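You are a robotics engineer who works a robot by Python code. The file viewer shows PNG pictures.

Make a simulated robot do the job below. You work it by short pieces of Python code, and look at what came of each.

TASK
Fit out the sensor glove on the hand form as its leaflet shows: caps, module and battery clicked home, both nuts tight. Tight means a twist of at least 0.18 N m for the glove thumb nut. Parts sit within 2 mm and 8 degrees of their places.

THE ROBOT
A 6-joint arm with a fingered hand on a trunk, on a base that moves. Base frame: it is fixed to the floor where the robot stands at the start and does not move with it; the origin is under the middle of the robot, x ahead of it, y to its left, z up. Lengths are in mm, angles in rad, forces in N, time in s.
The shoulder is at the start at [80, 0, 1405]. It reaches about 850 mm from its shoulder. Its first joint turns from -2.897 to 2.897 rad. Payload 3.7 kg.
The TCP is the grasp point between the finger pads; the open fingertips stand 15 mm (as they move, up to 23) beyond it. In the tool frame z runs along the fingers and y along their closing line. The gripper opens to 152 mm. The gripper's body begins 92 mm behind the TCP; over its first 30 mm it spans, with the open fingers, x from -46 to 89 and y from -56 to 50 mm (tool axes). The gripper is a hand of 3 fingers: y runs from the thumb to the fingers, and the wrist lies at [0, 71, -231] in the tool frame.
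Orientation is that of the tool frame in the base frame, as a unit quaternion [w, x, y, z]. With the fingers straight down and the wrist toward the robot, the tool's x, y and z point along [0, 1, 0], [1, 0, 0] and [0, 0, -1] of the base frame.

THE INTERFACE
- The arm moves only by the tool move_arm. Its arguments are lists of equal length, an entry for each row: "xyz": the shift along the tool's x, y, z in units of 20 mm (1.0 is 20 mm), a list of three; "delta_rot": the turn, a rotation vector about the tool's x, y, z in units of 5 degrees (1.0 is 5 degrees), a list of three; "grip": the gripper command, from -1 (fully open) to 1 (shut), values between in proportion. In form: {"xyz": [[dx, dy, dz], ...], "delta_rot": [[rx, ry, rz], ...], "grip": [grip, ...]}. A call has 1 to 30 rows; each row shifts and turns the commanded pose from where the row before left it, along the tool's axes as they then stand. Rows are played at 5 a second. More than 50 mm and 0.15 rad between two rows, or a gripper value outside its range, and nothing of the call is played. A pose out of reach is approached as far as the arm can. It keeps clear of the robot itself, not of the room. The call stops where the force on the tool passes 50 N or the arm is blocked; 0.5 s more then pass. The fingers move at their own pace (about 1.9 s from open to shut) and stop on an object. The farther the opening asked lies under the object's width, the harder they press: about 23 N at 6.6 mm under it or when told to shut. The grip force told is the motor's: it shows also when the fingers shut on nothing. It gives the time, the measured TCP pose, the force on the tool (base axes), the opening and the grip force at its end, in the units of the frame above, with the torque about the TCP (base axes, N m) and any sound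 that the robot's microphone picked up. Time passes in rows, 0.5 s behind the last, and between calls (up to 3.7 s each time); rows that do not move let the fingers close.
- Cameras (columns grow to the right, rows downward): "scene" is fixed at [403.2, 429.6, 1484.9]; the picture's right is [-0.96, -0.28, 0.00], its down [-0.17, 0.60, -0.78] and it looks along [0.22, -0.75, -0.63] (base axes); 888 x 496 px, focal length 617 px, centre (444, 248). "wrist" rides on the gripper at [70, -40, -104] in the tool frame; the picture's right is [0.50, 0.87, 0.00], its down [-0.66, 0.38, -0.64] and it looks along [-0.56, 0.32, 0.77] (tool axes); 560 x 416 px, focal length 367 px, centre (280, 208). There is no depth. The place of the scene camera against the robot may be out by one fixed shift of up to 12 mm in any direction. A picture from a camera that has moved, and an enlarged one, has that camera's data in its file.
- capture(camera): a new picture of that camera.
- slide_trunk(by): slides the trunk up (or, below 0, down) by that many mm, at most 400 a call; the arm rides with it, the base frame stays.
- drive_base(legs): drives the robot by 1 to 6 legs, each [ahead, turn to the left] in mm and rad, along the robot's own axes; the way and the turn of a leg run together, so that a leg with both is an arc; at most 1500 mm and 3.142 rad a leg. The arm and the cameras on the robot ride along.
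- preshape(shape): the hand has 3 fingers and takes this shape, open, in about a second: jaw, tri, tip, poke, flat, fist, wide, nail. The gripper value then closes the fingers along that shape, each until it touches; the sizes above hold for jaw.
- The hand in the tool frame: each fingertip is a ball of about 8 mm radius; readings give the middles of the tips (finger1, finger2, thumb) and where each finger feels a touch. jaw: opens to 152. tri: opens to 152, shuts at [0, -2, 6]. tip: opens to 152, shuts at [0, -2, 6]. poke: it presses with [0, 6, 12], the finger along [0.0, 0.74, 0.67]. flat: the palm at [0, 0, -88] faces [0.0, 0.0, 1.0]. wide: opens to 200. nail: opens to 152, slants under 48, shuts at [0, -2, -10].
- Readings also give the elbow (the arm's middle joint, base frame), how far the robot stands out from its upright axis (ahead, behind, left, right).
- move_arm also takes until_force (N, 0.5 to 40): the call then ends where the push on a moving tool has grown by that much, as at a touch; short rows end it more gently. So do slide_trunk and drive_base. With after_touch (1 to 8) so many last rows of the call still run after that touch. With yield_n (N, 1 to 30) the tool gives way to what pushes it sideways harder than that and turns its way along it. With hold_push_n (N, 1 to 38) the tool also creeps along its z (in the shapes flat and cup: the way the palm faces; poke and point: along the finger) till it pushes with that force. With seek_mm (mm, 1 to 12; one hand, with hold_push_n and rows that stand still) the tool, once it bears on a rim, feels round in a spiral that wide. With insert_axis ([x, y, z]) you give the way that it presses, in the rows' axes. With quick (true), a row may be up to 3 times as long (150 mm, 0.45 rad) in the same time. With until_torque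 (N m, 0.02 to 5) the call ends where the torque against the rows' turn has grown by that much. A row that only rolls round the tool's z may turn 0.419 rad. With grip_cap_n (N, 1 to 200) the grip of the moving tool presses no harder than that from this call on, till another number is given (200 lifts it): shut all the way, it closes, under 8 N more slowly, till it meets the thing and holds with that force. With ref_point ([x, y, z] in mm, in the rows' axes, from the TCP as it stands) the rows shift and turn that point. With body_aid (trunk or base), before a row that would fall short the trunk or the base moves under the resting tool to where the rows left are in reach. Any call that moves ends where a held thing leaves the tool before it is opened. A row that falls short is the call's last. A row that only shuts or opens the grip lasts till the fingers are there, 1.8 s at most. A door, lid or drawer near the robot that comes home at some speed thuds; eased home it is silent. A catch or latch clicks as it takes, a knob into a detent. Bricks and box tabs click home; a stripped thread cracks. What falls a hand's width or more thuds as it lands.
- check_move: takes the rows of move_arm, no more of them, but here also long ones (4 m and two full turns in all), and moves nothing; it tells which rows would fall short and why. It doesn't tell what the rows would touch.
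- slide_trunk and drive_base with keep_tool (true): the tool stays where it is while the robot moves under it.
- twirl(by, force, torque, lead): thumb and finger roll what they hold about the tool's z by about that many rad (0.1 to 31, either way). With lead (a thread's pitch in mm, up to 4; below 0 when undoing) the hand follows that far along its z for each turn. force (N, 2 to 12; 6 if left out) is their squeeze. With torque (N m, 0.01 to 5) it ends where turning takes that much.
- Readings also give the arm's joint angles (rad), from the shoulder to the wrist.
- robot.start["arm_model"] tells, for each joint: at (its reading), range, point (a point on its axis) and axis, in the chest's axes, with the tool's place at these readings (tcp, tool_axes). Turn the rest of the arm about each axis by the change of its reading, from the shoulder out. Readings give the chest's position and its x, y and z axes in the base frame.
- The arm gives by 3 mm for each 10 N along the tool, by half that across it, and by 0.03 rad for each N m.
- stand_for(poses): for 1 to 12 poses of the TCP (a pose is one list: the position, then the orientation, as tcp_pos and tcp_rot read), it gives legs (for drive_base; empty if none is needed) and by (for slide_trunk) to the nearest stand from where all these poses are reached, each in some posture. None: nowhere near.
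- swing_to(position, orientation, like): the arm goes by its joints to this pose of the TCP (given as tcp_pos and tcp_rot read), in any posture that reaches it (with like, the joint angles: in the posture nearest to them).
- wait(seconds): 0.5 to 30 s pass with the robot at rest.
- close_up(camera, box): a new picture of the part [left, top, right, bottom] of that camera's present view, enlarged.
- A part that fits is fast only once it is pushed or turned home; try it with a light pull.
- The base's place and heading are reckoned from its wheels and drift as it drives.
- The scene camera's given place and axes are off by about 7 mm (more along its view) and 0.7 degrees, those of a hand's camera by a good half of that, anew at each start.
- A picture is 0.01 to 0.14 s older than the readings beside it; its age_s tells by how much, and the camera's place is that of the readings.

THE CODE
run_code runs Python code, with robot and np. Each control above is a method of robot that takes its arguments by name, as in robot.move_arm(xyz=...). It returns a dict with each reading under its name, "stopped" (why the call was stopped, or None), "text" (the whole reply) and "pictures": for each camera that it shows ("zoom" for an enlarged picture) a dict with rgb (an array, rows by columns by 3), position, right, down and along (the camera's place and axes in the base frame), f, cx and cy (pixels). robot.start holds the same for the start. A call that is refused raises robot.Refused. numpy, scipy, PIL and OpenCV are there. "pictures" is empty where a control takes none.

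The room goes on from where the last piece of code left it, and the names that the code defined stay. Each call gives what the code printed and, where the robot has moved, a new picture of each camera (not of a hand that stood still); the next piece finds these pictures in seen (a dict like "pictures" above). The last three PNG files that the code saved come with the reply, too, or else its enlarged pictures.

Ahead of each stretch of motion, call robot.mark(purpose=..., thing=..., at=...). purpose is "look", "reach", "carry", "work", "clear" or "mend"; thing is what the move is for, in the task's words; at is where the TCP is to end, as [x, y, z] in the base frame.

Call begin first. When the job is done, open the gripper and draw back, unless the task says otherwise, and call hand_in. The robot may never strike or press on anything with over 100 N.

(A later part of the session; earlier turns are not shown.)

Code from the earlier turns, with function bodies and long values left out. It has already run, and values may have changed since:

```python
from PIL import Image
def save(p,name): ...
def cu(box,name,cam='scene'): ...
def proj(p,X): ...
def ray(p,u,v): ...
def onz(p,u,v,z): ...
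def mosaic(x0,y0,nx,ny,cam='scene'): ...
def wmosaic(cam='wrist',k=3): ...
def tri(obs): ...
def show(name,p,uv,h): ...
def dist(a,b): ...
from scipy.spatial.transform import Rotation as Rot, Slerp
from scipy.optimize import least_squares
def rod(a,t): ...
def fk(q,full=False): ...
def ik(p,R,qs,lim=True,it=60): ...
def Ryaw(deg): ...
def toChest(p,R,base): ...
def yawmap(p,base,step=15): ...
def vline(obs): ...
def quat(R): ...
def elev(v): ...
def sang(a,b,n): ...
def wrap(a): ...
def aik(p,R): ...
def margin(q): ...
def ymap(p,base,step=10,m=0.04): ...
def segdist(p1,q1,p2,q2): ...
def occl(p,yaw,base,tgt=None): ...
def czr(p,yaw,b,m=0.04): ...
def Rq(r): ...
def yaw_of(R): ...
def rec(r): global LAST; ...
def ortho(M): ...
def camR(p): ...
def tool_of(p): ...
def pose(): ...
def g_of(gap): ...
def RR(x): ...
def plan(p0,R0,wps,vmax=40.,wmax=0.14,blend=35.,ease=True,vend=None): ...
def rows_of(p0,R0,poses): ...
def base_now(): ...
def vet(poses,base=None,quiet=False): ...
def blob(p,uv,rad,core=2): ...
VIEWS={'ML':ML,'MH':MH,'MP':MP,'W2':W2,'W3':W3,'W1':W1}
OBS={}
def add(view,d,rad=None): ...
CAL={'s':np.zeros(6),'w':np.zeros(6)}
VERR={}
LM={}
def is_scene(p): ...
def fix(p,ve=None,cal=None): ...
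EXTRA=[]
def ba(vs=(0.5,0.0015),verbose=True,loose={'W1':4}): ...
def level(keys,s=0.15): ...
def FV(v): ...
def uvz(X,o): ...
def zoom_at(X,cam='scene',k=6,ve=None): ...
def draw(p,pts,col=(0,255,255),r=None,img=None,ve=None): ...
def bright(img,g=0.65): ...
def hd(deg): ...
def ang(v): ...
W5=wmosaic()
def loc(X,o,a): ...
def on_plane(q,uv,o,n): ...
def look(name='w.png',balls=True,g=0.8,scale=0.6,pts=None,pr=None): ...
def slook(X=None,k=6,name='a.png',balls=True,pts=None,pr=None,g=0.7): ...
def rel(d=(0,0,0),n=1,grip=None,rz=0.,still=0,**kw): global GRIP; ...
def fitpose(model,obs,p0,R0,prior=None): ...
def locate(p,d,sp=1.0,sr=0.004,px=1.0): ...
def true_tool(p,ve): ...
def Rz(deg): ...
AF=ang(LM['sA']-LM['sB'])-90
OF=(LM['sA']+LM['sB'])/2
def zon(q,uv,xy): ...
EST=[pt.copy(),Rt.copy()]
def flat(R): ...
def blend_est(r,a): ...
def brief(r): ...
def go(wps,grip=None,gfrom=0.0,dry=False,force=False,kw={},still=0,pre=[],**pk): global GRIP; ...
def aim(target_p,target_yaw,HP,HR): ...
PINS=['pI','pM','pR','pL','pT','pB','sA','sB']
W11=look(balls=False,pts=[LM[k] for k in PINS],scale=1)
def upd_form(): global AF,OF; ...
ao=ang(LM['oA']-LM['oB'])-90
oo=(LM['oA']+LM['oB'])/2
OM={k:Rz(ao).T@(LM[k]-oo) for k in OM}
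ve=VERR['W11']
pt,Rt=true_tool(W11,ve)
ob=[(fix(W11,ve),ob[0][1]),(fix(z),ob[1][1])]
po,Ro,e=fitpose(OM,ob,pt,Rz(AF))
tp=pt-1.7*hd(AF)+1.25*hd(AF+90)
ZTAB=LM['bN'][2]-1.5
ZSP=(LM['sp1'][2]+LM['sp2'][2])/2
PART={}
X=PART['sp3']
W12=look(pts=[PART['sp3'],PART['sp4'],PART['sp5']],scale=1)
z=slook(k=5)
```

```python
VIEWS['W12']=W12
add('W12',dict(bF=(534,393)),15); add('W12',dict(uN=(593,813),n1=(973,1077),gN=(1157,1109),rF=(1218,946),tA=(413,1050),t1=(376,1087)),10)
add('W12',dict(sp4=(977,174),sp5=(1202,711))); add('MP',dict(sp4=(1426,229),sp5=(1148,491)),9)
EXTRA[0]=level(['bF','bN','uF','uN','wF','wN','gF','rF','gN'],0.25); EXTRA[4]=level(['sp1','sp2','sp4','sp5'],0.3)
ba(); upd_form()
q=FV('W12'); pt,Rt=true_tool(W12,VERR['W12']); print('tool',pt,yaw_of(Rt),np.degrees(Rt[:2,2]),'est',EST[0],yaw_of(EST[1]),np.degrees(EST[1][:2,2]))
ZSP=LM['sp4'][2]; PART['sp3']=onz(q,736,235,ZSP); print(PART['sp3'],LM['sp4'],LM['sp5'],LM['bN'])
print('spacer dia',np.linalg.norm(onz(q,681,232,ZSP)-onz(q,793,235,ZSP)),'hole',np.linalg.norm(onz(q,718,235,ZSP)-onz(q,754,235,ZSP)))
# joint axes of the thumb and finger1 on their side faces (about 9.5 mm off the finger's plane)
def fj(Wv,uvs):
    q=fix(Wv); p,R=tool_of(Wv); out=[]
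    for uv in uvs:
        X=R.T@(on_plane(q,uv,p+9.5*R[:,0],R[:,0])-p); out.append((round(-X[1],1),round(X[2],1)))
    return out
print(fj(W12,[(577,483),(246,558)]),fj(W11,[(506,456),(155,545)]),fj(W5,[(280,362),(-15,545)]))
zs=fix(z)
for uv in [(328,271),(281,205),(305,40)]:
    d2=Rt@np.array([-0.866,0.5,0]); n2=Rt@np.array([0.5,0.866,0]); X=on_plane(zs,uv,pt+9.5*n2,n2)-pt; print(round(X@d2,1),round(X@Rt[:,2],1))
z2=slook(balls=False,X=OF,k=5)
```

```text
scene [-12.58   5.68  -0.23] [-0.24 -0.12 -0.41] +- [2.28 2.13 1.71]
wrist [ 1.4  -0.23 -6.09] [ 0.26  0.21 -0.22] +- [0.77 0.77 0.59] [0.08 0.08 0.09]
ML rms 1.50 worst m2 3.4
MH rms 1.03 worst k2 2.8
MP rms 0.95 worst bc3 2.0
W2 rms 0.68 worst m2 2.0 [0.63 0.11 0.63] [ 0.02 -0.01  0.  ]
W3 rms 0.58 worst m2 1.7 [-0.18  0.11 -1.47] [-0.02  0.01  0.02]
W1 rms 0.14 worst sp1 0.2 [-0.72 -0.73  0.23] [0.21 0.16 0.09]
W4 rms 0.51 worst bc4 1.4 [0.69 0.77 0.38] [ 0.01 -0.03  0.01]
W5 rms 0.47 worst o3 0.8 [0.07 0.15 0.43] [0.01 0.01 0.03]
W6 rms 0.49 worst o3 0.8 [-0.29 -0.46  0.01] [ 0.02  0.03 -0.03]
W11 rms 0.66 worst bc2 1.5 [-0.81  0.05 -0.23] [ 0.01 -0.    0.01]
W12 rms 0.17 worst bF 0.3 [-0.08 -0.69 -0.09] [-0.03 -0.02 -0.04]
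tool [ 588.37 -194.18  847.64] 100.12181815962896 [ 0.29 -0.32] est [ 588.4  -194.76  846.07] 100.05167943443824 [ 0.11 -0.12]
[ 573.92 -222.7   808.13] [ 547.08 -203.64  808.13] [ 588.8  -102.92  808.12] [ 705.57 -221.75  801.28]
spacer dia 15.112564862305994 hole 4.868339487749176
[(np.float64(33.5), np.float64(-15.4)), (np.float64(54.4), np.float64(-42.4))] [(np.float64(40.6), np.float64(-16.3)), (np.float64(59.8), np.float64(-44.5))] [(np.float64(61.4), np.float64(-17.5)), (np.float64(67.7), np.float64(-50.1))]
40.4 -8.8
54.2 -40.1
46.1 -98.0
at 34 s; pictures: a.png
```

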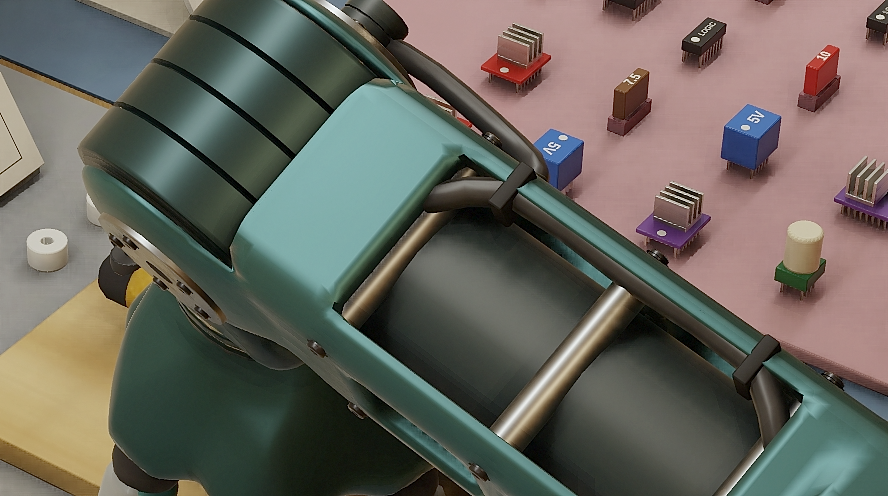

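```python
FD=[np.array([0.866,0.5,0]),np.array([-0.866,0.5,0]),np.array([0,-1.,0])]
def fitj(obs,x0):
    def res(x):
        out=[]
        for q,(p,R),f,uv in obs:
            d=FD[f]; n=np.cross([0,0,1],d); cam=R.T@(q['position']-p); n=n*np.sign(n@cam)
            out.append((proj(q,p+R@(d*x[0]+[0,0,x[1]]+n*x[2]))-uv)*np.linalg.norm(cam)/q['f'])
        return np.concatenate(out)
    s=least_squares(res,x0); return s.x,np.abs(s.fun).max()
T12=(pt,Rt); zs=fix(z)
print(fitj([(q,T12,2,(577,483)),(q,T12,0,(1121,439)),(zs,T12,1,(328,271)),(zs,T12,0,(531,286))],[38,-10,9]))
print(fitj([(q,T12,2,(246,558)),(q,T12,0,(1373,575)),(zs,T12,1,(281,205)),(zs,T12,0,(580,229))],[55,-40,10]))
q11=FV('W11'); T11=true_tool(W11,VERR['W11'])
for w,uv in [(7.5,(506,456)),(10.5,(155,545))]:
    for qq,T,uu in [(q11,T11,uv)]:
        X=T[1].T@(on_plane(qq,uu,T[0]+w*T[1][:,0],T[1][:,0])-T[0]); print('r32',-X[1],X[2])
qh=FV('MH')
print('board',[loc(onz(qh,*uv,811.5),OF,AF) for uv in [(241,392),(245,420),(1055,815),(1106,810),(1369,502),(1353,466)]])
print('board z',[loc(tri([(qh,a),(FV('W2'),b)])[0],OF,AF) for a,b in [((241,392),(1108,686)),((245,420),(1152,665))]])
print('leaflet',[loc(LM[k],OF,AF) for k in ('l0','l4','m0','m3')])
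print('palm',[loc(onz(FV('W2'),*uv,848),OF,AF) for uv in [(655,365),(668,400),(1064,460),(1080,435)]])
print('finger tips',[loc(onz(FV('W3'),*uv,834),OF,AF) for uv in [(385,421),(270,423),(728,275),(741,175),(645,175)]])
```

```text
(array([35.99, -1.94,  2.52]), np.float64(3.7588535247177237))
(array([ 54.  , -42.22,   9.73]), np.float64(1.675339979742274))
r32 40.610319196324944 -13.399401369844934
r32 59.52024218778536 -45.49295927985476
board [array([132.94,  97.38, 811.5 ]), array([123.95, 106.37, 811.5 ]), array([-140.34,  106.65,  811.5 ]), array([-149.85,   97.61,  811.5 ]), array([-150.06,  -48.63,  811.5 ]), array([-139.5 ,  -59.95,  811.5 ])]
board z [array([134.93,  95.27, 809.23]), array([124.24, 105.53, 810.18])]
leaflet [array([203.46, -25.76, 811.05]), array([202.76, 376.03, 810.74]), array([246.92, -25.49, 886.73]), array([245.9 , 276.04, 886.66])]
palm [array([ 28.83, -47.77, 848.  ]), array([ 36.66, -44.48, 848.  ]), array([ 36.61,  44.67, 848.  ]), array([ 29.83,  46.27, 848.  ])]
finger tips [array([116.67,  41.89, 834.  ]), array([130.39,  18.68, 834.  ]), array([ 45.6,  96.2, 834. ]), array([ 25.62,  89.42, 834.  ]), array([ 35.12,  72.63, 834.  ])]
at 34 s; pictures: none, as the robot has not moved
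```

```python
def F2W(u,v,z): X=OF+u*hd(AF)+v*hd(AF+90); X[2]=z; return X
def hand_spheres(rb):
    rb=np.ones(3)*rb; S=[]
    for f in range(3):
        r=rb[f]; kn=np.interp(r,[8,14,23,32,45,59,84],[45,48,54,59.5,66,69,69]); dj=np.interp(r,[8,32,59,84],[16,15,11,0])
        P=[(r+2.5,5.5,10),(r+6,5.5,10),(r+dj,-7,10.5),(kn,-43,12.5),(42,-98,12.5)]
        for a,b in zip(P[:-1],P[1:]):
            for t in np.linspace(0,1,7):
                x=np.array(a)*(1-t)+np.array(b)*t; S.append([*(FD[f]*x[0]+[0,0,x[1]]),x[2]])
    S+=[[0,0,-125,50],[72,-42,-112,24],[0,30,-180,48],[0,71,-231,60]]
    return np.array(S)
OBST={}
def cyl(name,X,r,z0,z1): OBST[name]=('cyl',np.array(X[:2],float),r,z0,z1)
def box(name,X,a,hu,hv,z0,z1): OBST[name]=('box',np.array(X[:2],float),a,hu,hv,z0,z1)
def caps(name,A,B,r): OBST[name]=('cap',np.array(A,float),np.array(B,float),r)
def sdist(o,C):
    if o[0]=='cyl':
        dr=np.linalg.norm(C[:,:2]-o[1],axis=1)-o[2]; dz=np.maximum(o[3]-C[:,2],C[:,2]-o[4]); return np.hypot(np.maximum(dr,0),np.maximum(dz,0))+np.minimum(np.maximum(dr,dz),0)
    if o[0]=='box':
        d=C[:,:2]-o[1]; D=np.c_[np.abs(d@hd(o[2])[:2])-o[3],np.abs(d@hd(o[2]+90)[:2])-o[4],np.maximum(o[5]-C[:,2],C[:,2]-o[6])]
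        return np.linalg.norm(np.maximum(D,0),axis=1)+np.minimum(D.max(1),0)
    if o[0]=='cap':
        d=o[2]-o[1]; t=np.clip((C-o[1])@d/(d@d),0,1)[:,None]; return np.linalg.norm(C-o[1]-t*d,axis=1)-o[3]
    if o[0]=='leaf':
        u=(C-OF)@hd(AF); v=(C-OF)@hd(AF+90); c,s_=np.cos(0.52),np.sin(0.52)
        n=-(u-203.0)*c+(C[:,2]-811)*s_; h=(u-203.0)*s_+(C[:,2]-811)*c
        return np.linalg.norm(np.c_[np.maximum(n,0),np.maximum(np.abs(v-175)-213,0),np.maximum(h-300,0)],axis=1)
def clear(p,R,rb,skip=()):
    S=hand_spheres(rb); C=S[:,:3]@R.T+p
    d={k:float((sdist(o,C)-S[:,3]).min()) for k,o in OBST.items() if k not in skip}
    k=min(d,key=d.get); return round(d[k],1),k
OBST['leaflet']=('leaf',)
box('board',F2W(-8.5,23.3,0),AF,141.5,83.3,800,811)
box('palm',F2W(-19,0,0),AF,56,48,815,851.6); box('cuff',F2W(-110,0,0),AF,38,30,815,851.6)
box('oplate',F2W(2.9,0,0),AF,26.9,48,851,857.6)
box('sock1',F2W(-61,0,0),AF,16,21.5,851,857); box('sock2',F2W(-112,0,0),AF,28,16,851,857)
for k in ('pI','pM','pR','pL'):
    u,v,_=loc(LM[k],OF,AF); caps('f'+k,F2W(30,v,833),F2W(u+1,v,833),10.7)
caps('fT',F2W(-45,46,833),[*LM['pT'][:2],833],11)
for k in ('pI','pM','pR','pL','pT','pB'):
    cyl(k,LM[k],1.8,840,865.8); cyl('post'+k,LM[k],6.5,835,856.5 if k=='pB' else 847.5)
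for k in ('sA','sB'): cyl(k,LM[k],3,850,872.8)
for i,v in enumerate((36,12,-12,-36)): cyl('op%d'%i,F2W(22,v,0),1.8,850,865.8)
for k in ('sp1','sp2','sp4','sp5'): PART[k]=LM[k].copy()
for k in ('sp1','sp2','sp3','sp4','sp5'): cyl(k,PART[k],7.6,800,808.3)
qp=FV('MP'); qh=FV('MH')
for k,(qq,uv) in dict(c1=(qp,(689,180)),c2=(qp,(414,452)),c3=(qp,(1087,640)),c4=(qp,(1359,578)),c5=(qh,(74,414)),c6=(qh,(245,502))).items():
    PART[k]=onz(qq,*uv,812); cyl(k,PART[k],7.3,800,812)
PART['n1']=LM['n1'].copy(); PART['n2']=onz(qp,*OBS[('MP','n2')],LM['n1'][2])
for k in ('n1','n2'): cyl(k,PART[k],13,800,812)
STR={'red':(onz(qp,*OBS[('MP','rN')],LM['bN'][2]),LM['rF']),'green':(LM['gN'],LM['gF']),'blue':(LM['bN'],LM['bF']),'purple':(LM['uN'],LM['uF']),'white':(LM['wN'],LM['wF'])}
for k,(a,b) in STR.items():
    an=ang(b-a); L=np.linalg.norm(b-a); box('strip_'+k,(a+b)/2,an,L/2+7,6,800,801.5); box('block_'+k,a+20.5*hd(an),an,8,6,800,812); print(k,a,round(an,1),round(L,1))
bt=[onz(qp,*uv,815) for uv in [(1277,320),(1458,323),(1462,394),(1275,392)]]; print('batt',bt)
PART['batt']=np.mean(bt,0); box('batt',PART['batt'],ang(bt[0]-bt[1]),22.5,13,800,815)
md=[tri([(qp,a),(FV('W4'),b)])[0] for a,b in [((652,357),(1090,289)),((785,317),(1076,107)),((820,385),(1226,68)),((685,432),(1229,259))]]; print('module',md)
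PART['module']=np.mean(md,0); box('module',PART['module'],ang(md[0]-md[1]),18,13,800,815)
box('teal',(LM['tA']+LM['tB'])/2+9.2*hd(AF),AF,19.6,48,800,812.2)
for k in ('sp1','sp2','sp3','sp4','sp5'):
    X=PART[k]; print(k,[(y,)+clear(np.array([X[0],X[1],816.5]),Ryaw(y),19.5,skip=(k,)) for y in range(40,160,10)])
```

```text
red [568.16  12.53 801.28] -30.6 82.0
green [700.09  23.18 801.36] -19.9 95.9
blue [ 705.57 -221.75  801.28] -174.4 89.1
purple [ 695.94 -169.82  801.28] 152.4 68.2
white [ 759.65 -391.45  801.23] 81.0 60.9
batt [array([ 573.07, -157.4 ,  815.  ]), array([ 530.85, -169.01,  815.  ]), array([ 524.6 , -147.23,  815.  ]), array([ 567.26, -135.13,  815.  ])]
module [array([ 714.67, -105.43,  812.07]), array([ 689.05, -127.25,  811.36]), array([ 672.03, -108.39,  812.46]), array([697.45, -85.61, 812.4 ])]
sp1 [(40, -1.6, 'leaflet'), (50, -1.2, 'leaflet'), (60, -4.0, 'pM'), (70, -3.0, 'fpR'), (80, -7.9, 'pR'), (90, -7.3, 'pR'), (100, -4.9, 'board'), (110, -4.7, 'board'), (120, -5.9, 'sp2'), (130, -6.8, 'sp2'), (140, -5.8, 'sp2'), (150, -3.0, 'sp2')]
sp2 [(40, -2.1, 'leaflet'), (50, -3.2, 'sp1'), (60, -5.9, 'sp1'), (70, -6.8, 'sp1'), (80, -8.6, 'fpM'), (90, -13.9, 'fpM'), (100, -13.7, 'fpM'), (110, -8.2, 'fpM'), (120, -7.9, 'pR'), (130, -4.0, 'fpR'), (140, -0.1, 'leaflet'), (150, -1.5, 'leaflet')]
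sp3 [(40, -3.0, 'board'), (50, -4.6, 'board'), (60, -5.7, 'board'), (70, -6.1, 'board'), (80, -7.3, 'sp4'), (90, -7.3, 'sp4'), (100, -5.9, 'sp4'), (110, -2.4, 'sp4'), (120, 1.8, 'sp4'), (130, 6.0, 'board'), (140, 2.7, 'board'), (150, -0.5, 'board')]
sp4 [(40, -5.9, 'sp3'), (50, -4.2, 'batt'), (60, -3.4, 'batt'), (70, 0.1, 'batt'), (80, 1.3, 'board'), (90, 2.3, 'board'), (100, 3.6, 'n2'), (110, 1.5, 'sp3'), (120, -2.7, 'sp3'), (130, -6.1, 'sp3'), (140, -7.3, 'sp3'), (150, -7.3, 'sp3')]
sp5 [(40, 1.2, 'batt'), (50, -2.5, 'batt'), (60, -2.5, 'batt'), (70, 1.1, 'batt'), (80, 5.6, 'batt'), (90, 10.0, 'c4'), (100, 7.7, 'c4'), (110, 7.4, 'c4'), (120, 9.3, 'c4'), (130, 5.2, 'c3'), (140, 2.0, 'c3'), (150, 0.7, 'c3')]
at 34 s; pictures: none, as the robot has not moved
```

```python
EST[0]=pt.copy(); EST[1]=Rot.from_rotvec(0.5*Rot.from_matrix(Rt@EST[1].T).as_rotvec()).as_matrix()@EST[1]
X=PART['sp3']
for y in (120,122,124,126,128): print(y,clear(np.array([X[0],X[1],816.5]),Ryaw(y),19,skip=('sp3',)),round(margin(aik(*toChest([X[0],X[1],816.5],Ryaw(y),base_now()))),2))
robot.mark(purpose='reach',thing='white spacer',at=[X[0],X[1],816.5])
r=go([((X[0],X[1],838),124),((X[0],X[1],826.5),124)],grip=g_of(23),vmax=16,wmax=0.13,blend=6)
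W13=look(pts=[PART['sp3'],PART['sp4'],LM['bF'],LM['uN'],LM['uF'],LM['n1']]); z=slook(k=6)
```

```text
120 (1.9, 'sp4') 0.28
122 (2.7, 'sp4') 0.23
124 (3.6, 'sp4') 0.17
126 (4.4, 'sp4') 0.12
128 (5.2, 'sp4') 0.06
rows 6 min margin 0.16 at 4 max jump 0.22 q_end [ 0.61 -0.27  0.    1.93 -0.19 -0.99 -2.84]
t 35.6 p [571.4, -224.7, 826.2] yaw 123.8 F [0.2, 0.6, -0.5] M [0.01, -0.01, 0.0] gap 22.1 ff 0.1 tips [[17.6, 9.7, 6.7], [-16.3, 10.2, 6.3], [-0.1, -20.0, 7.6]]
   read-est [-1.28 -2.17 -0.95] [ 0.12 -0.08 -0.18]
at 36 s; pictures: scene, wrist, w.png, a.png
```

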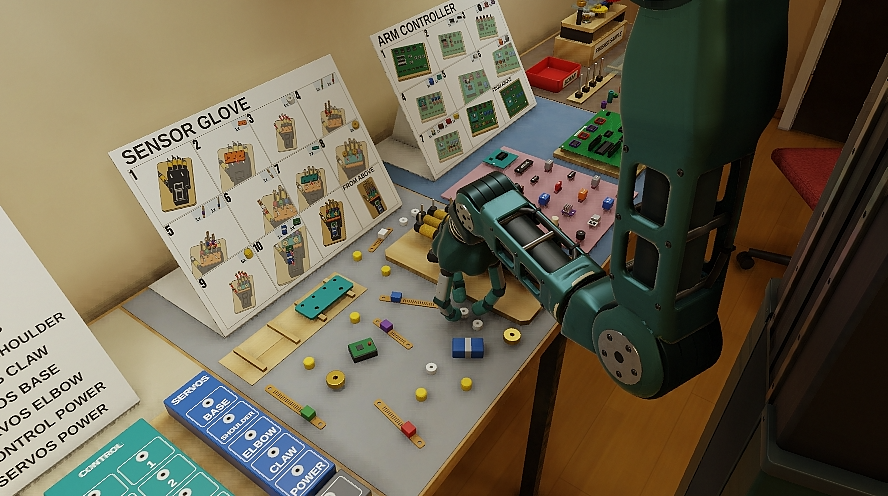

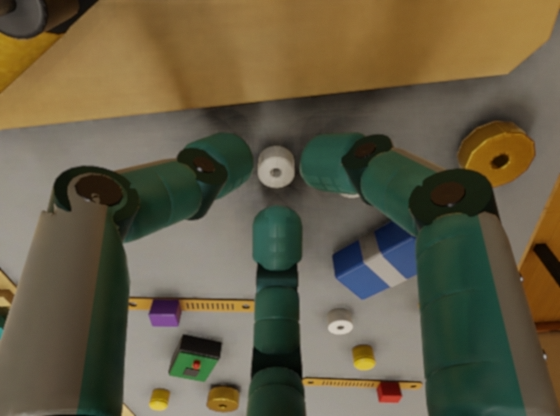

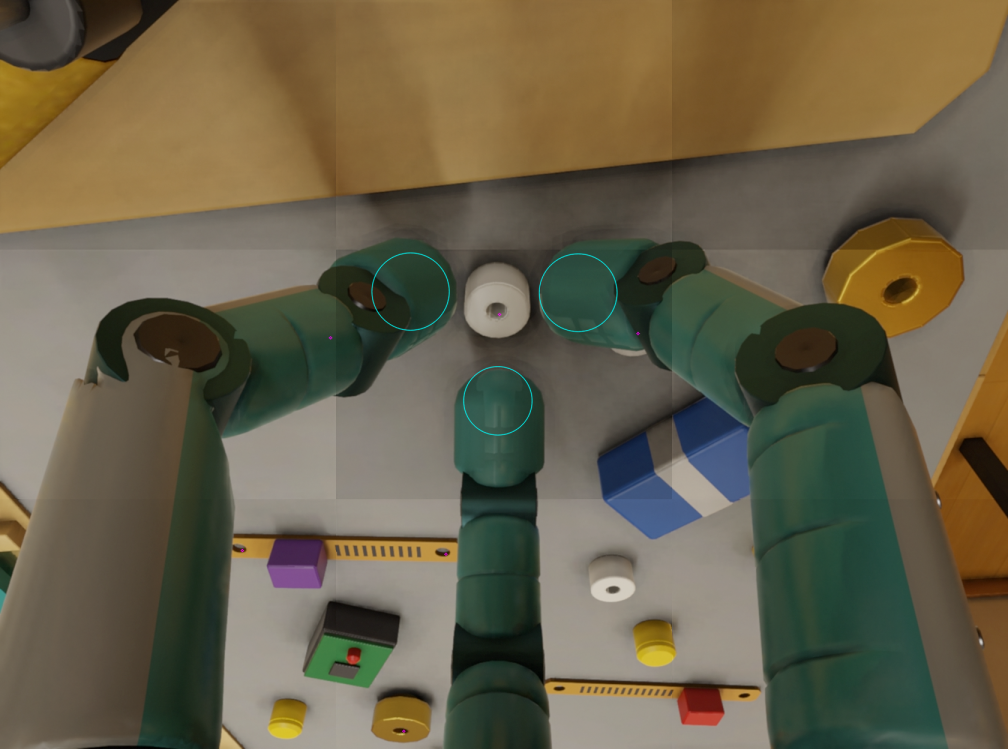

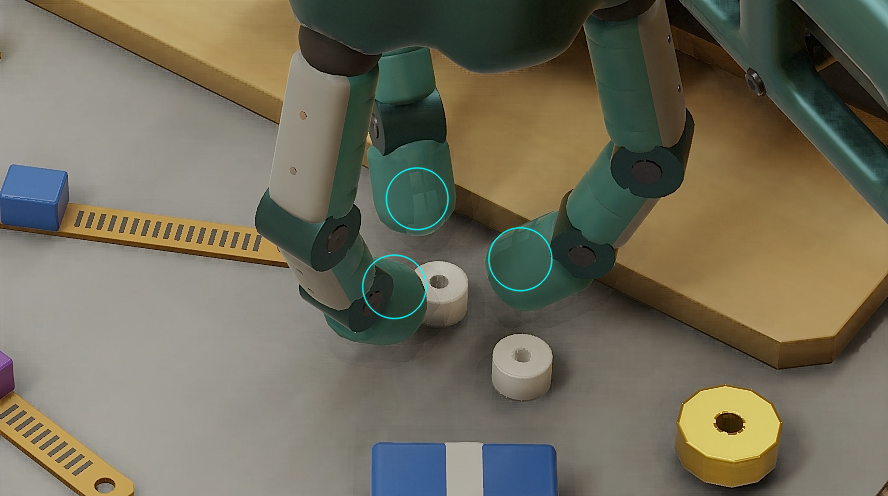

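```python
S6=1/0.6
def sc(d): return {k:np.array(v)*S6 for k,v in d.items()}
VIEWS['W13']=W13
add('W13',sc(dict(uN=(239,548),uF=(442,551),n1=(401,730),sp5=(612,589),rF=(559,688),rN=(744,695))),10); add('W13',sc(dict(n2=(901,290))))
ba(verbose=False); upd_form()
def set_est(Wv,ve,a=0.5):
    pt,Rt=true_tool(Wv,ve); print('tool',pt,'yaw %.2f'%yaw_of(Rt),np.degrees(Rt[:2,2]),'| est was',EST[0]-pt,'%.2f'%yaw_of(EST[1]),np.degrees(EST[1][:2,2]))
    EST[0]=pt.copy(); EST[1]=Rot.from_rotvec(a*Rot.from_matrix(Rt@EST[1].T).as_rotvec()).as_matrix()@EST[1]; return pt,Rt
pt,Rt=set_est(W13,VERR['W13'])
X,e=tri([(FV('W13'),np.array([496,310])*S6),(fix(z),(439,282))]); print(X,e,LM['sp4'],LM['bN'],CAL['w'][:3])
X=onz(FV('W13'),496*S6,310*S6,LM['sp4'][2]); print(X); PART['sp3']=X
r=go([((X[0],X[1],824),124),((X[0],X[1],816.6),124)],vmax=2.6,ease=False,blend=0.5,kw=dict(until_force=2.5))
if not r['stopped']:
    r=rel(grip=1,still=2,grip_cap_n=6)
W14=look(); z=slook(k=6)
```

```text
tool [ 573.8  -224.4   824.66] yaw 123.85 [0.15 0.24] | est was [-0.01  1.49  1.75] 123.98 [0.01 0.01]
[ 574.8  -222.94  808.24] [np.float64(0.08383793622818081), np.float64(0.08383793622796379)] [ 547.99 -203.91  808.24] [ 706.66 -221.86  801.29] [ 0.95  0.6  -5.55]
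[ 574.71 -222.94  808.24]
rows 4 min margin 0.17 at 0 max jump 0.01 q_end [ 0.61 -0.26  0.    1.89 -0.2  -0.96 -2.83]
t 36.7 p [573.0, -222.3, 817.8] yaw 124.0 F [-0.6, 0.0, 0.2] M [0.0, 0.03, -0.02] gap 22.0 ff 0.0 tips [[17.6, 9.7, 6.7], [-16.3, 10.2, 6.3], [-0.1, -20.0, 7.6]]
   read-est [-1.54  1.23  0.82] [ 0.15 -0.06 -0.11]
t 38.1 p [572.9, -222.1, 817.6] yaw 124.0 F [-0.7, 0.5, 1.2] M [0.0, 0.03, -0.01] gap 9.7 ff 6.2 tips [[12.3, 6.2, 6.2], [-10.5, 6.4, 6.2], [0.2, -12.5, 5.5]]
   > mean force: [-0.02, 0.11, 0.72]
   > touch: [[8.4, 3.7, 7.5], [-4.9, 4.7, 8.2], [0.8, -5.7, 7.5]]
at 38 s; pictures: scene, wrist, w.png, a.png
```

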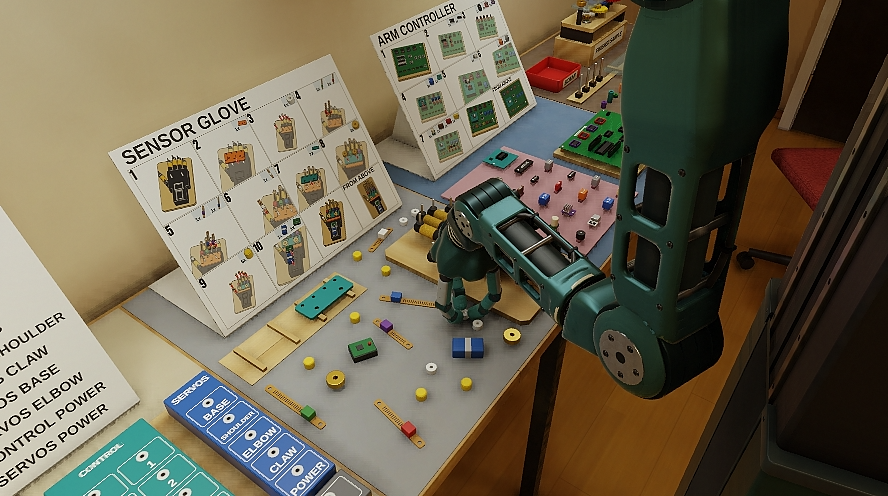

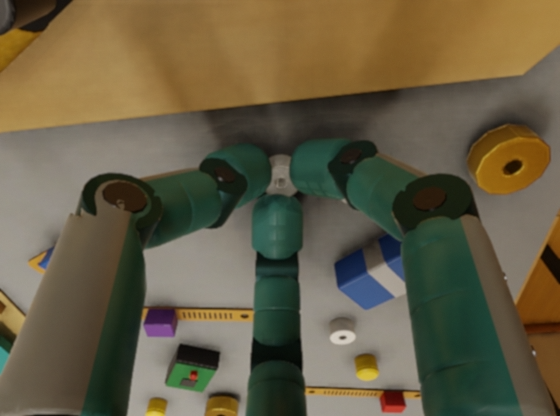

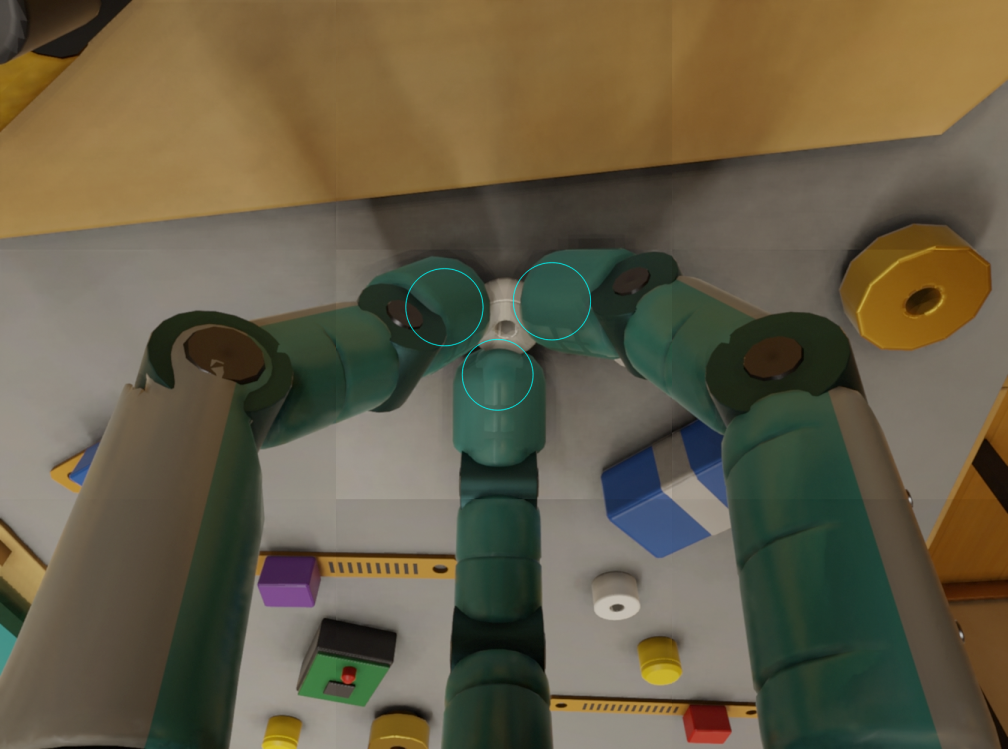

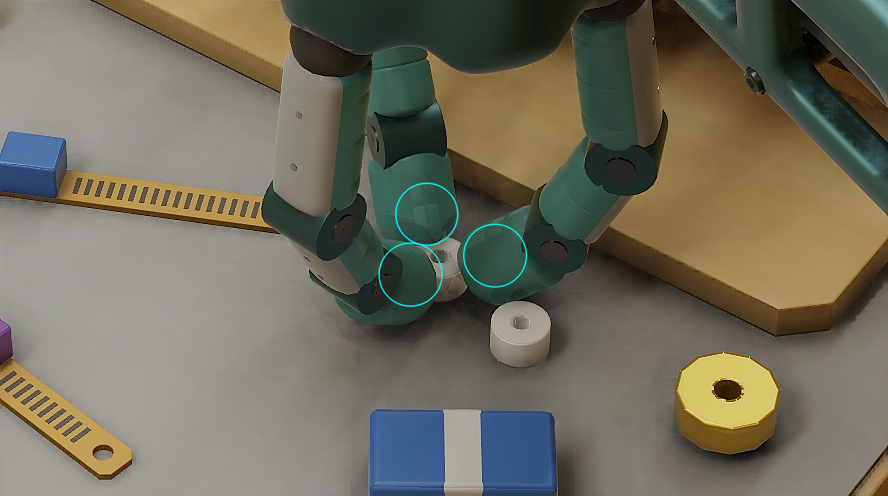

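```python
OBST.pop('sp3')
def P3(X,z): return np.array([X[0],X[1],z],float)
def pathclear(wps,rb,skip=(),**pk):
    return min((clear(p,R,rb,skip)+(i,) for i,(p,R) in enumerate(plan(EST[0],EST[1],wps,**{**pk,'vmax':4,'wmax':0.014,'ease':False}))))
HP=np.array([1.3,0.9,8.0])
X=LM['pT']; y=100; tp=P3(X,886.2)-P3(Ryaw(y)@HP,0)
wps=[(P3(EST[0],870),122),(P3(0.5*(EST[0]+tp),898),110),(P3(tp,893),y),(tp,y)]
print(pathclear(wps,13,blend=25),clear(P3(tp,864),Ryaw(y),17,skip=('pT','postpT')))
robot.mark(purpose='carry',thing='white spacer',at=[tp[0],tp[1],864])
r=go(wps,vmax=30,blend=25)
W15=look(balls=False,pts=[LM[k] for k in PINS]); z=slook(balls=False,X=P3(X,868),pts=[LM[k] for k in PINS])
```

```text
(6.1, 'sp4', 0) (5.6, 'fT')
rows 8 min margin 0.18 at 0 max jump 0.11 q_end [ 0.56  0.11  0.    1.77 -0.45 -1.34 -2.44]
t 39.1 p [573.5, -222.4, 834.6] yaw 123.5 F [0.1, 0.1, -0.2] M [-0.03, -0.02, -0.02] gap 0.0 ff 2.5 tips [[7.3, 4.9, 7.3], [-7.2, 4.6, 7.0], [0.0, -7.7, 6.7]]
   > stopped in row 3: the held thing left the tool; the commanded pose is now the measured one
   read-est [-0.46  0.47  0.  ] [ 0.1  -0.08 -0.16]
at 39 s; pictures: scene, wrist, w.png, a.png
```

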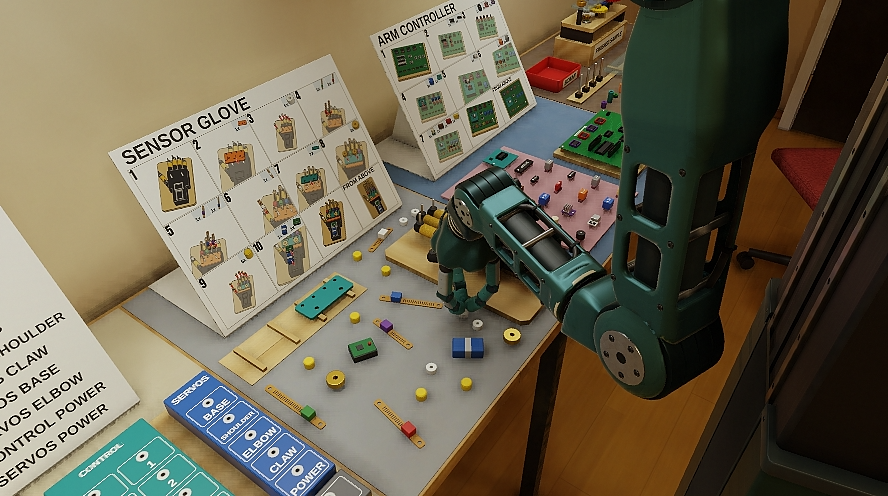

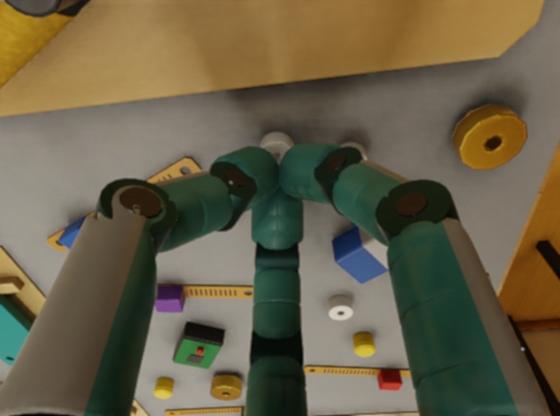

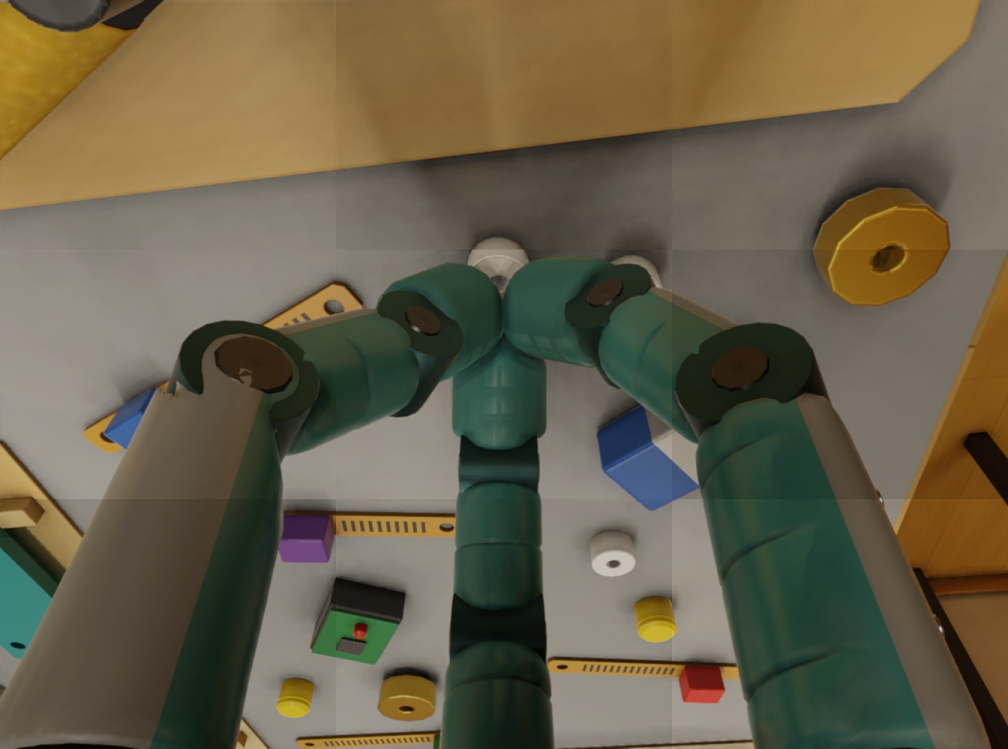

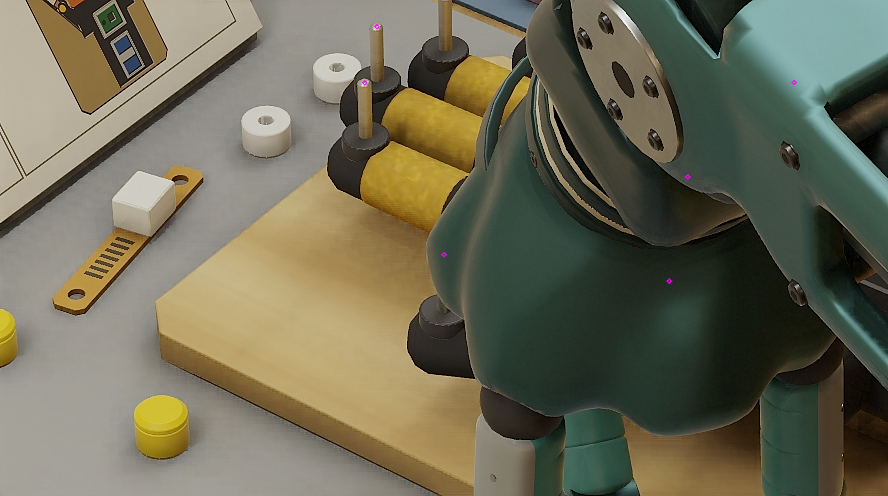

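```python
print(EST[0],yaw_of(EST[1]))
for dz in (840,850,860,875):
    print(dz,[(dv,min(clear(P3(EST[0]+dv*hd(AF+90),dz-8),EST[1],rb) for rb in (20,40,55,70,84))) for dv in (0,10,20,30,40)])
```

```text
[ 574.37 -222.63  834.14] 123.52926830220954
840 [(0, (-11.7, 'fT')), (10, (-3.3, 'fT')), (20, (5.0, 'n2')), (30, (4.4, 'n2')), (40, (4.4, 'n2'))]
850 [(0, (-12.8, 'fT')), (10, (-4.2, 'fT')), (20, (4.7, 'fT')), (30, (13.7, 'fT')), (40, (14.4, 'n2'))]
860 [(0, (-5.6, 'fT')), (10, (0.3, 'fT')), (20, (7.8, 'fT')), (30, (16.0, 'fT')), (40, (24.4, 'n2'))]
875 [(0, (8.4, 'fT')), (10, (11.9, 'fT')), (20, (16.6, 'postpT')), (30, (22.6, 'postpT')), (40, (29.9, 'postpT'))]
at 39 s; pictures: none, as the robot has not moved
```

```python
X=PART['sp3']; robot.mark(purpose='mend',thing='white spacer',at=[X[0],X[1],812])
r=go([(P3(EST[0]+29*hd(AF+90),846),124)],vmax=20)
r=rec(robot.preshape(shape='nail')); GRIP=-1
r=go([(P3(X+10*hd(AF+90),840),124),(P3(X,826),124)],pre=[g_of(23)]*2,vmax=14,blend=8)
W16=look(); z=slook(k=6)
```

```text
rows 2 min margin 0.24 at 0 max jump 0.06 q_end [ 0.47 -0.29  0.    2.03 -0.28 -1.09 -2.7 ]
t 40.0 p [580.2, -193.4, 844.8] yaw 124.0 F [0.2, -1.3, -0.1] M [-0.02, 0.0, 0.01] gap 0.0 ff 5.7 tips [[6.3, 4.0, 6.7], [-6.5, 4.4, 6.6], [0.0, -6.5, 5.9]]
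   read-est [-2.38  1.44 -0.71] [-0.06 -0.17  0.01]
t 40.9 p [580.3, -193.6, 844.8] yaw 124.0 F [-0.3, -0.4, -0.7] M [0.0, 0.02, 0.01] gap 142.8 ff 0.0 tips [[70.6, 41.1, 8.2], [-70.4, 40.2, 7.8], [0.8, -79.1, 8.3]]
rows 5 min margin 0.17 at 4 max jump 0.05 q_end [ 0.61 -0.26  0.    1.93 -0.2  -0.99 -2.84]
t 45.4 p [573.1, -221.2, 825.6] yaw 124.0 F [0.5, -1.0, 0.0] M [-0.04, -0.01, 0.01] gap 22.6 ff 0.0 tips [[16.7, 10.1, -9.3], [-16.8, 10.7, -10.3], [0.2, -20.4, -9.7]]
   read-est [-0.69  1.55  0.14] [ 0.13 -0.12 -0.04]
at 45 s; pictures: scene, wrist, w.png, a.png
```

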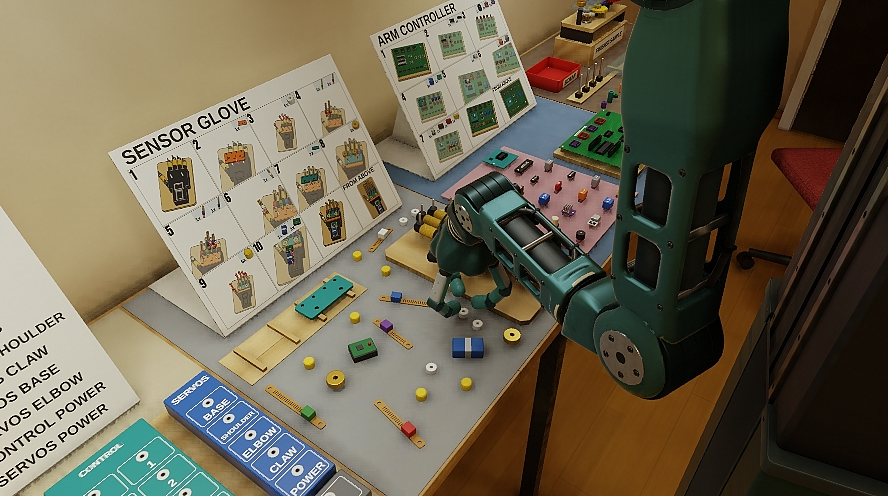

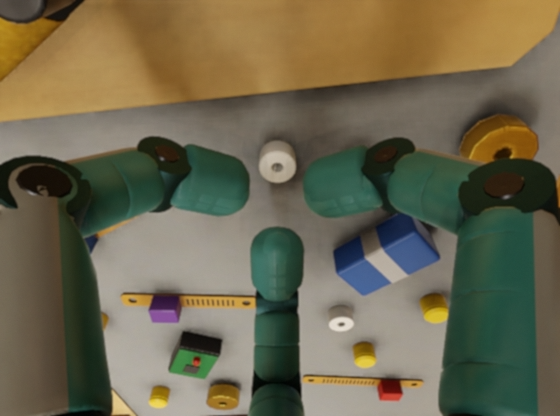

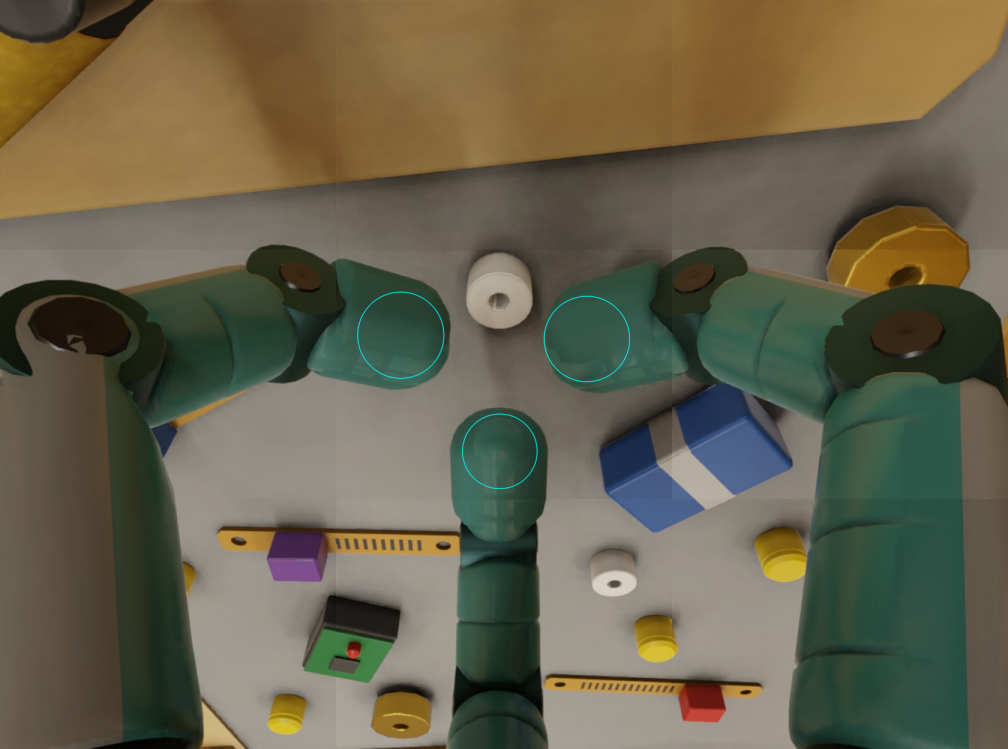

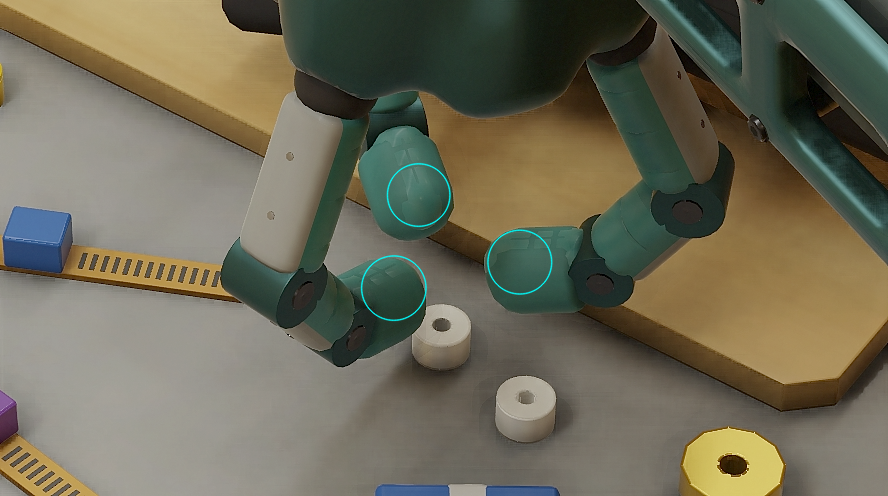

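```python
SHAPE='nail'
_hs=hand_spheres
def hand_spheres(rb):
    if SHAPE!='nail': return _hs(rb)
    rb=np.ones(3)*rb; S=[]
    for f in range(3):
        r=rb[f]; P=[(r+2.5,-7.3,10.7),(r+20,-7.3,10.5),(62+(r-19.5)*0.55,-42,12.5),(42,-98,12.5)]
        for a,b in zip(P[:-1],P[1:]):
            for t in np.linspace(0,1,7):
                x=np.array(a)*(1-t)+np.array(b)*t; S.append([*(FD[f]*x[0]+[0,0,x[1]]),x[2]])
        for sg in (-1,1): S.append([*(FD[f]*(r+20)+[0,0,-7.3]+sg*2.5*np.cross([0,0,1],FD[f])),8.5])
    S+=[[0,0,-125,50],[72,-42,-112,24],[0,30,-180,48],[0,71,-231,60]]
    return np.array(S)
ve,e=locate(W16,sc(dict(uN=(238,541),uF=(443,545),n1=(401,726),sp5=(614,583),rF=(559,684),rN=(745,691)))); print(e)
pt,Rt=set_est(W16,ve)
X=onz(fix(W16,ve),498*S6,301*S6,808.24); print(X,tri([(fix(W16,ve),np.array([498,301])*S6),(fix(z),(441,325))]),loc(X,OF,AF)); PART['sp3']=X; cyl('sp3',X,7.6,800,808.3)
S=hand_spheres(19.5); C=S[:,:3]@Rt.T+pt
img=bright(np.asarray(z['rgb']),0.7); img2=bright(W16['rgb'],0.8)
for c,s_ in zip(C[:-4],S[:-4]): img=draw(z,c,r=s_[3],img=img); img2=draw(W16,c,r=s_[3],img=img2,ve=ve)
Image.fromarray(img).save('a.png')
for k in ('sp3','sp4','sp5'):
    X=PART[k]; print(k,[(y,)+clear(P3(X,803.7),Ryaw(y),17.5,skip=(k,)) for y in list(range(40,130,10))+[125,128]])
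print('board edge',[loc(onz(fix(W16,ve),*(np.array(uv)*S6),zz),OF,AF) for uv,zz in [((500,164),810.5),((100,208),810.5),((900,120),810.5)]])
```

```text
1.1422592244830412
tool [ 575.14 -222.58  826.25] yaw 123.95 [0.09 0.11] | est was [-0.49 -0.21 -0.24] 124.00 [0.01 0.01]
[ 575.02 -222.22  808.24] (array([ 575.06, -222.31,  808.41]), [np.float64(0.08441068461894874), np.float64(0.08441068461895906)]) [-57.4  137.93 808.24]
sp3 [(40, -10.5, 'board'), (50, -10.5, 'board'), (60, -10.5, 'board'), (70, -10.6, 'board'), (80, -10.5, 'board'), (90, -10.5, 'board'), (100, -10.5, 'board'), (110, -8.3, 'board'), (120, -3.7, 'board'), (125, -1.7, 'board'), (128, -0.2, 'board')]
sp4 [(40, -11.7, 'batt'), (50, -11.8, 'batt'), (60, -8.5, 'batt'), (70, -8.4, 'board'), (80, -7.9, 'board'), (90, -6.3, 'board'), (100, -5.1, 'n2'), (110, -5.8, 'n2'), (120, -4.2, 'n2'), (125, -5.9, 'batt'), (128, -7.2, 'batt')]
sp5 [(40, -5.7, 'c3'), (50, -9.0, 'batt'), (60, -9.0, 'batt'), (70, -5.5, 'batt'), (80, 0.6, 'batt'), (90, 2.6, 'c4'), (100, -1.4, 'c4'), (110, -1.9, 'c4'), (120, 1.3, 'c4'), (125, 3.0, 'c3'), (128, 1.2, 'c3')]
board edge [array([-61.73, 105.12, 810.5 ]), array([ 19.73, 105.09, 810.5 ]), array([-136.31,  105.15,  810.5 ])]
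at 45 s; pictures: a.png
```

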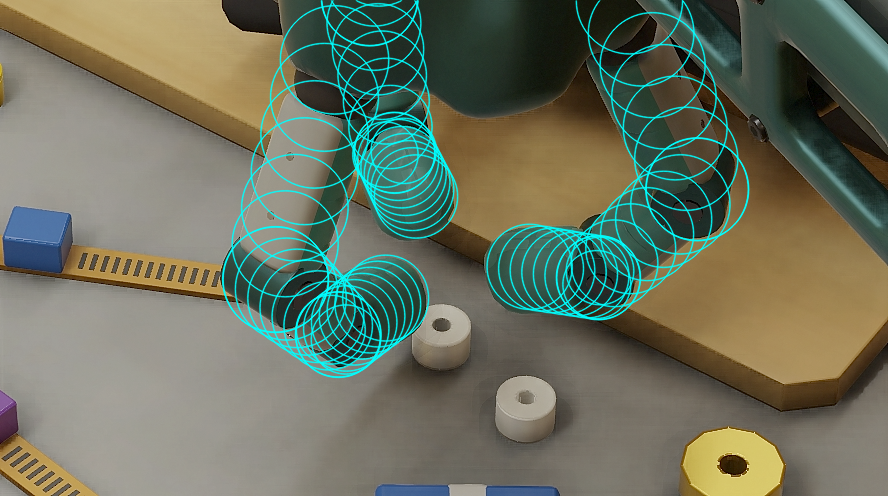

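```python
def hand_spheres(rb):
    if SHAPE!='nail': return _hs(rb)
    rb=np.ones(3)*rb; S=[]
    for f in range(3):
        r=rb[f]; P=[(r+2.5,-7.3,10.7),(r+18.5,-7.3,10.3),(59.5+(r-19.5)*0.55,-42,12),(40,-98,12.5)]
        for a,b in zip(P[:-1],P[1:]):
            for t in np.linspace(0,1,7):
                x=np.array(a)*(1-t)+np.array(b)*t; S.append([*(FD[f]*x[0]+[0,0,x[1]]),x[2]])
        for sg in (-1,1): S.append([*(FD[f]*(r+18.5)+[0,0,-7.3]+sg*2.5*np.cross([0,0,1],FD[f])),8.5])
    S+=[[0,0,-125,50],[72,-42,-112,24],[0,30,-180,48],[0,71,-231,60]]
    return np.array(S)
box('board',F2W(-8.5,22.6,0),AF,142,82.6,800,810.7)
X=PART['sp3']+0.5*hd(AF+90); print(clear(P3(X,803.7),Ryaw(128),18,skip=('sp3',)))
robot.mark(purpose='mend',thing='white spacer',at=[X[0],X[1],804])
r=go([(P3(X,811),128)],grip=g_of(20),vmax=9)
r=go([(P3(X,799),128)],vmax=1.7,ease=False,kw=dict(until_force=2))
W17=look(); z=slook(k=6)
```

```text
(2.4, 'board')
rows 2 min margin 0.07 at 1 max jump 0.04 q_end [ 0.63 -0.27  0.    1.87 -0.14 -0.92 -2.93]
t 46.2 p [573.6, -220.6, 811.2] yaw 127.8 F [-0.3, -0.2, -0.5] M [0.01, 0.02, 0.02] gap 20.7 ff 0.0 tips [[16.5, 8.8, -9.8], [-15.9, 9.4, -10.4], [-0.3, -19.6, -11.0]]
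   read-est [-0.29  0.65 -0.3 ] [ 0.09 -0.08 -0.24]
rows 8 min margin 0.07 at 0 max jump 0.01 q_end [ 0.63 -0.26  0.    1.82 -0.14 -0.88 -2.92]
t 48.1 p [573.8, -220.8, 799.1] yaw 127.8 F [0.5, 0.9, 0.5] M [-0.01, -0.02, 0.02] gap 20.2 ff 0.0 tips [[15.4, 8.6, -9.4], [-15.9, 9.4, -10.4], [-0.3, -19.6, -11.0]]
   read-est [-0.81  1.26 -0.15] [ 0.08 -0.19 -0.21]
at 48 s; pictures: scene, wrist, w.png, a.png
```

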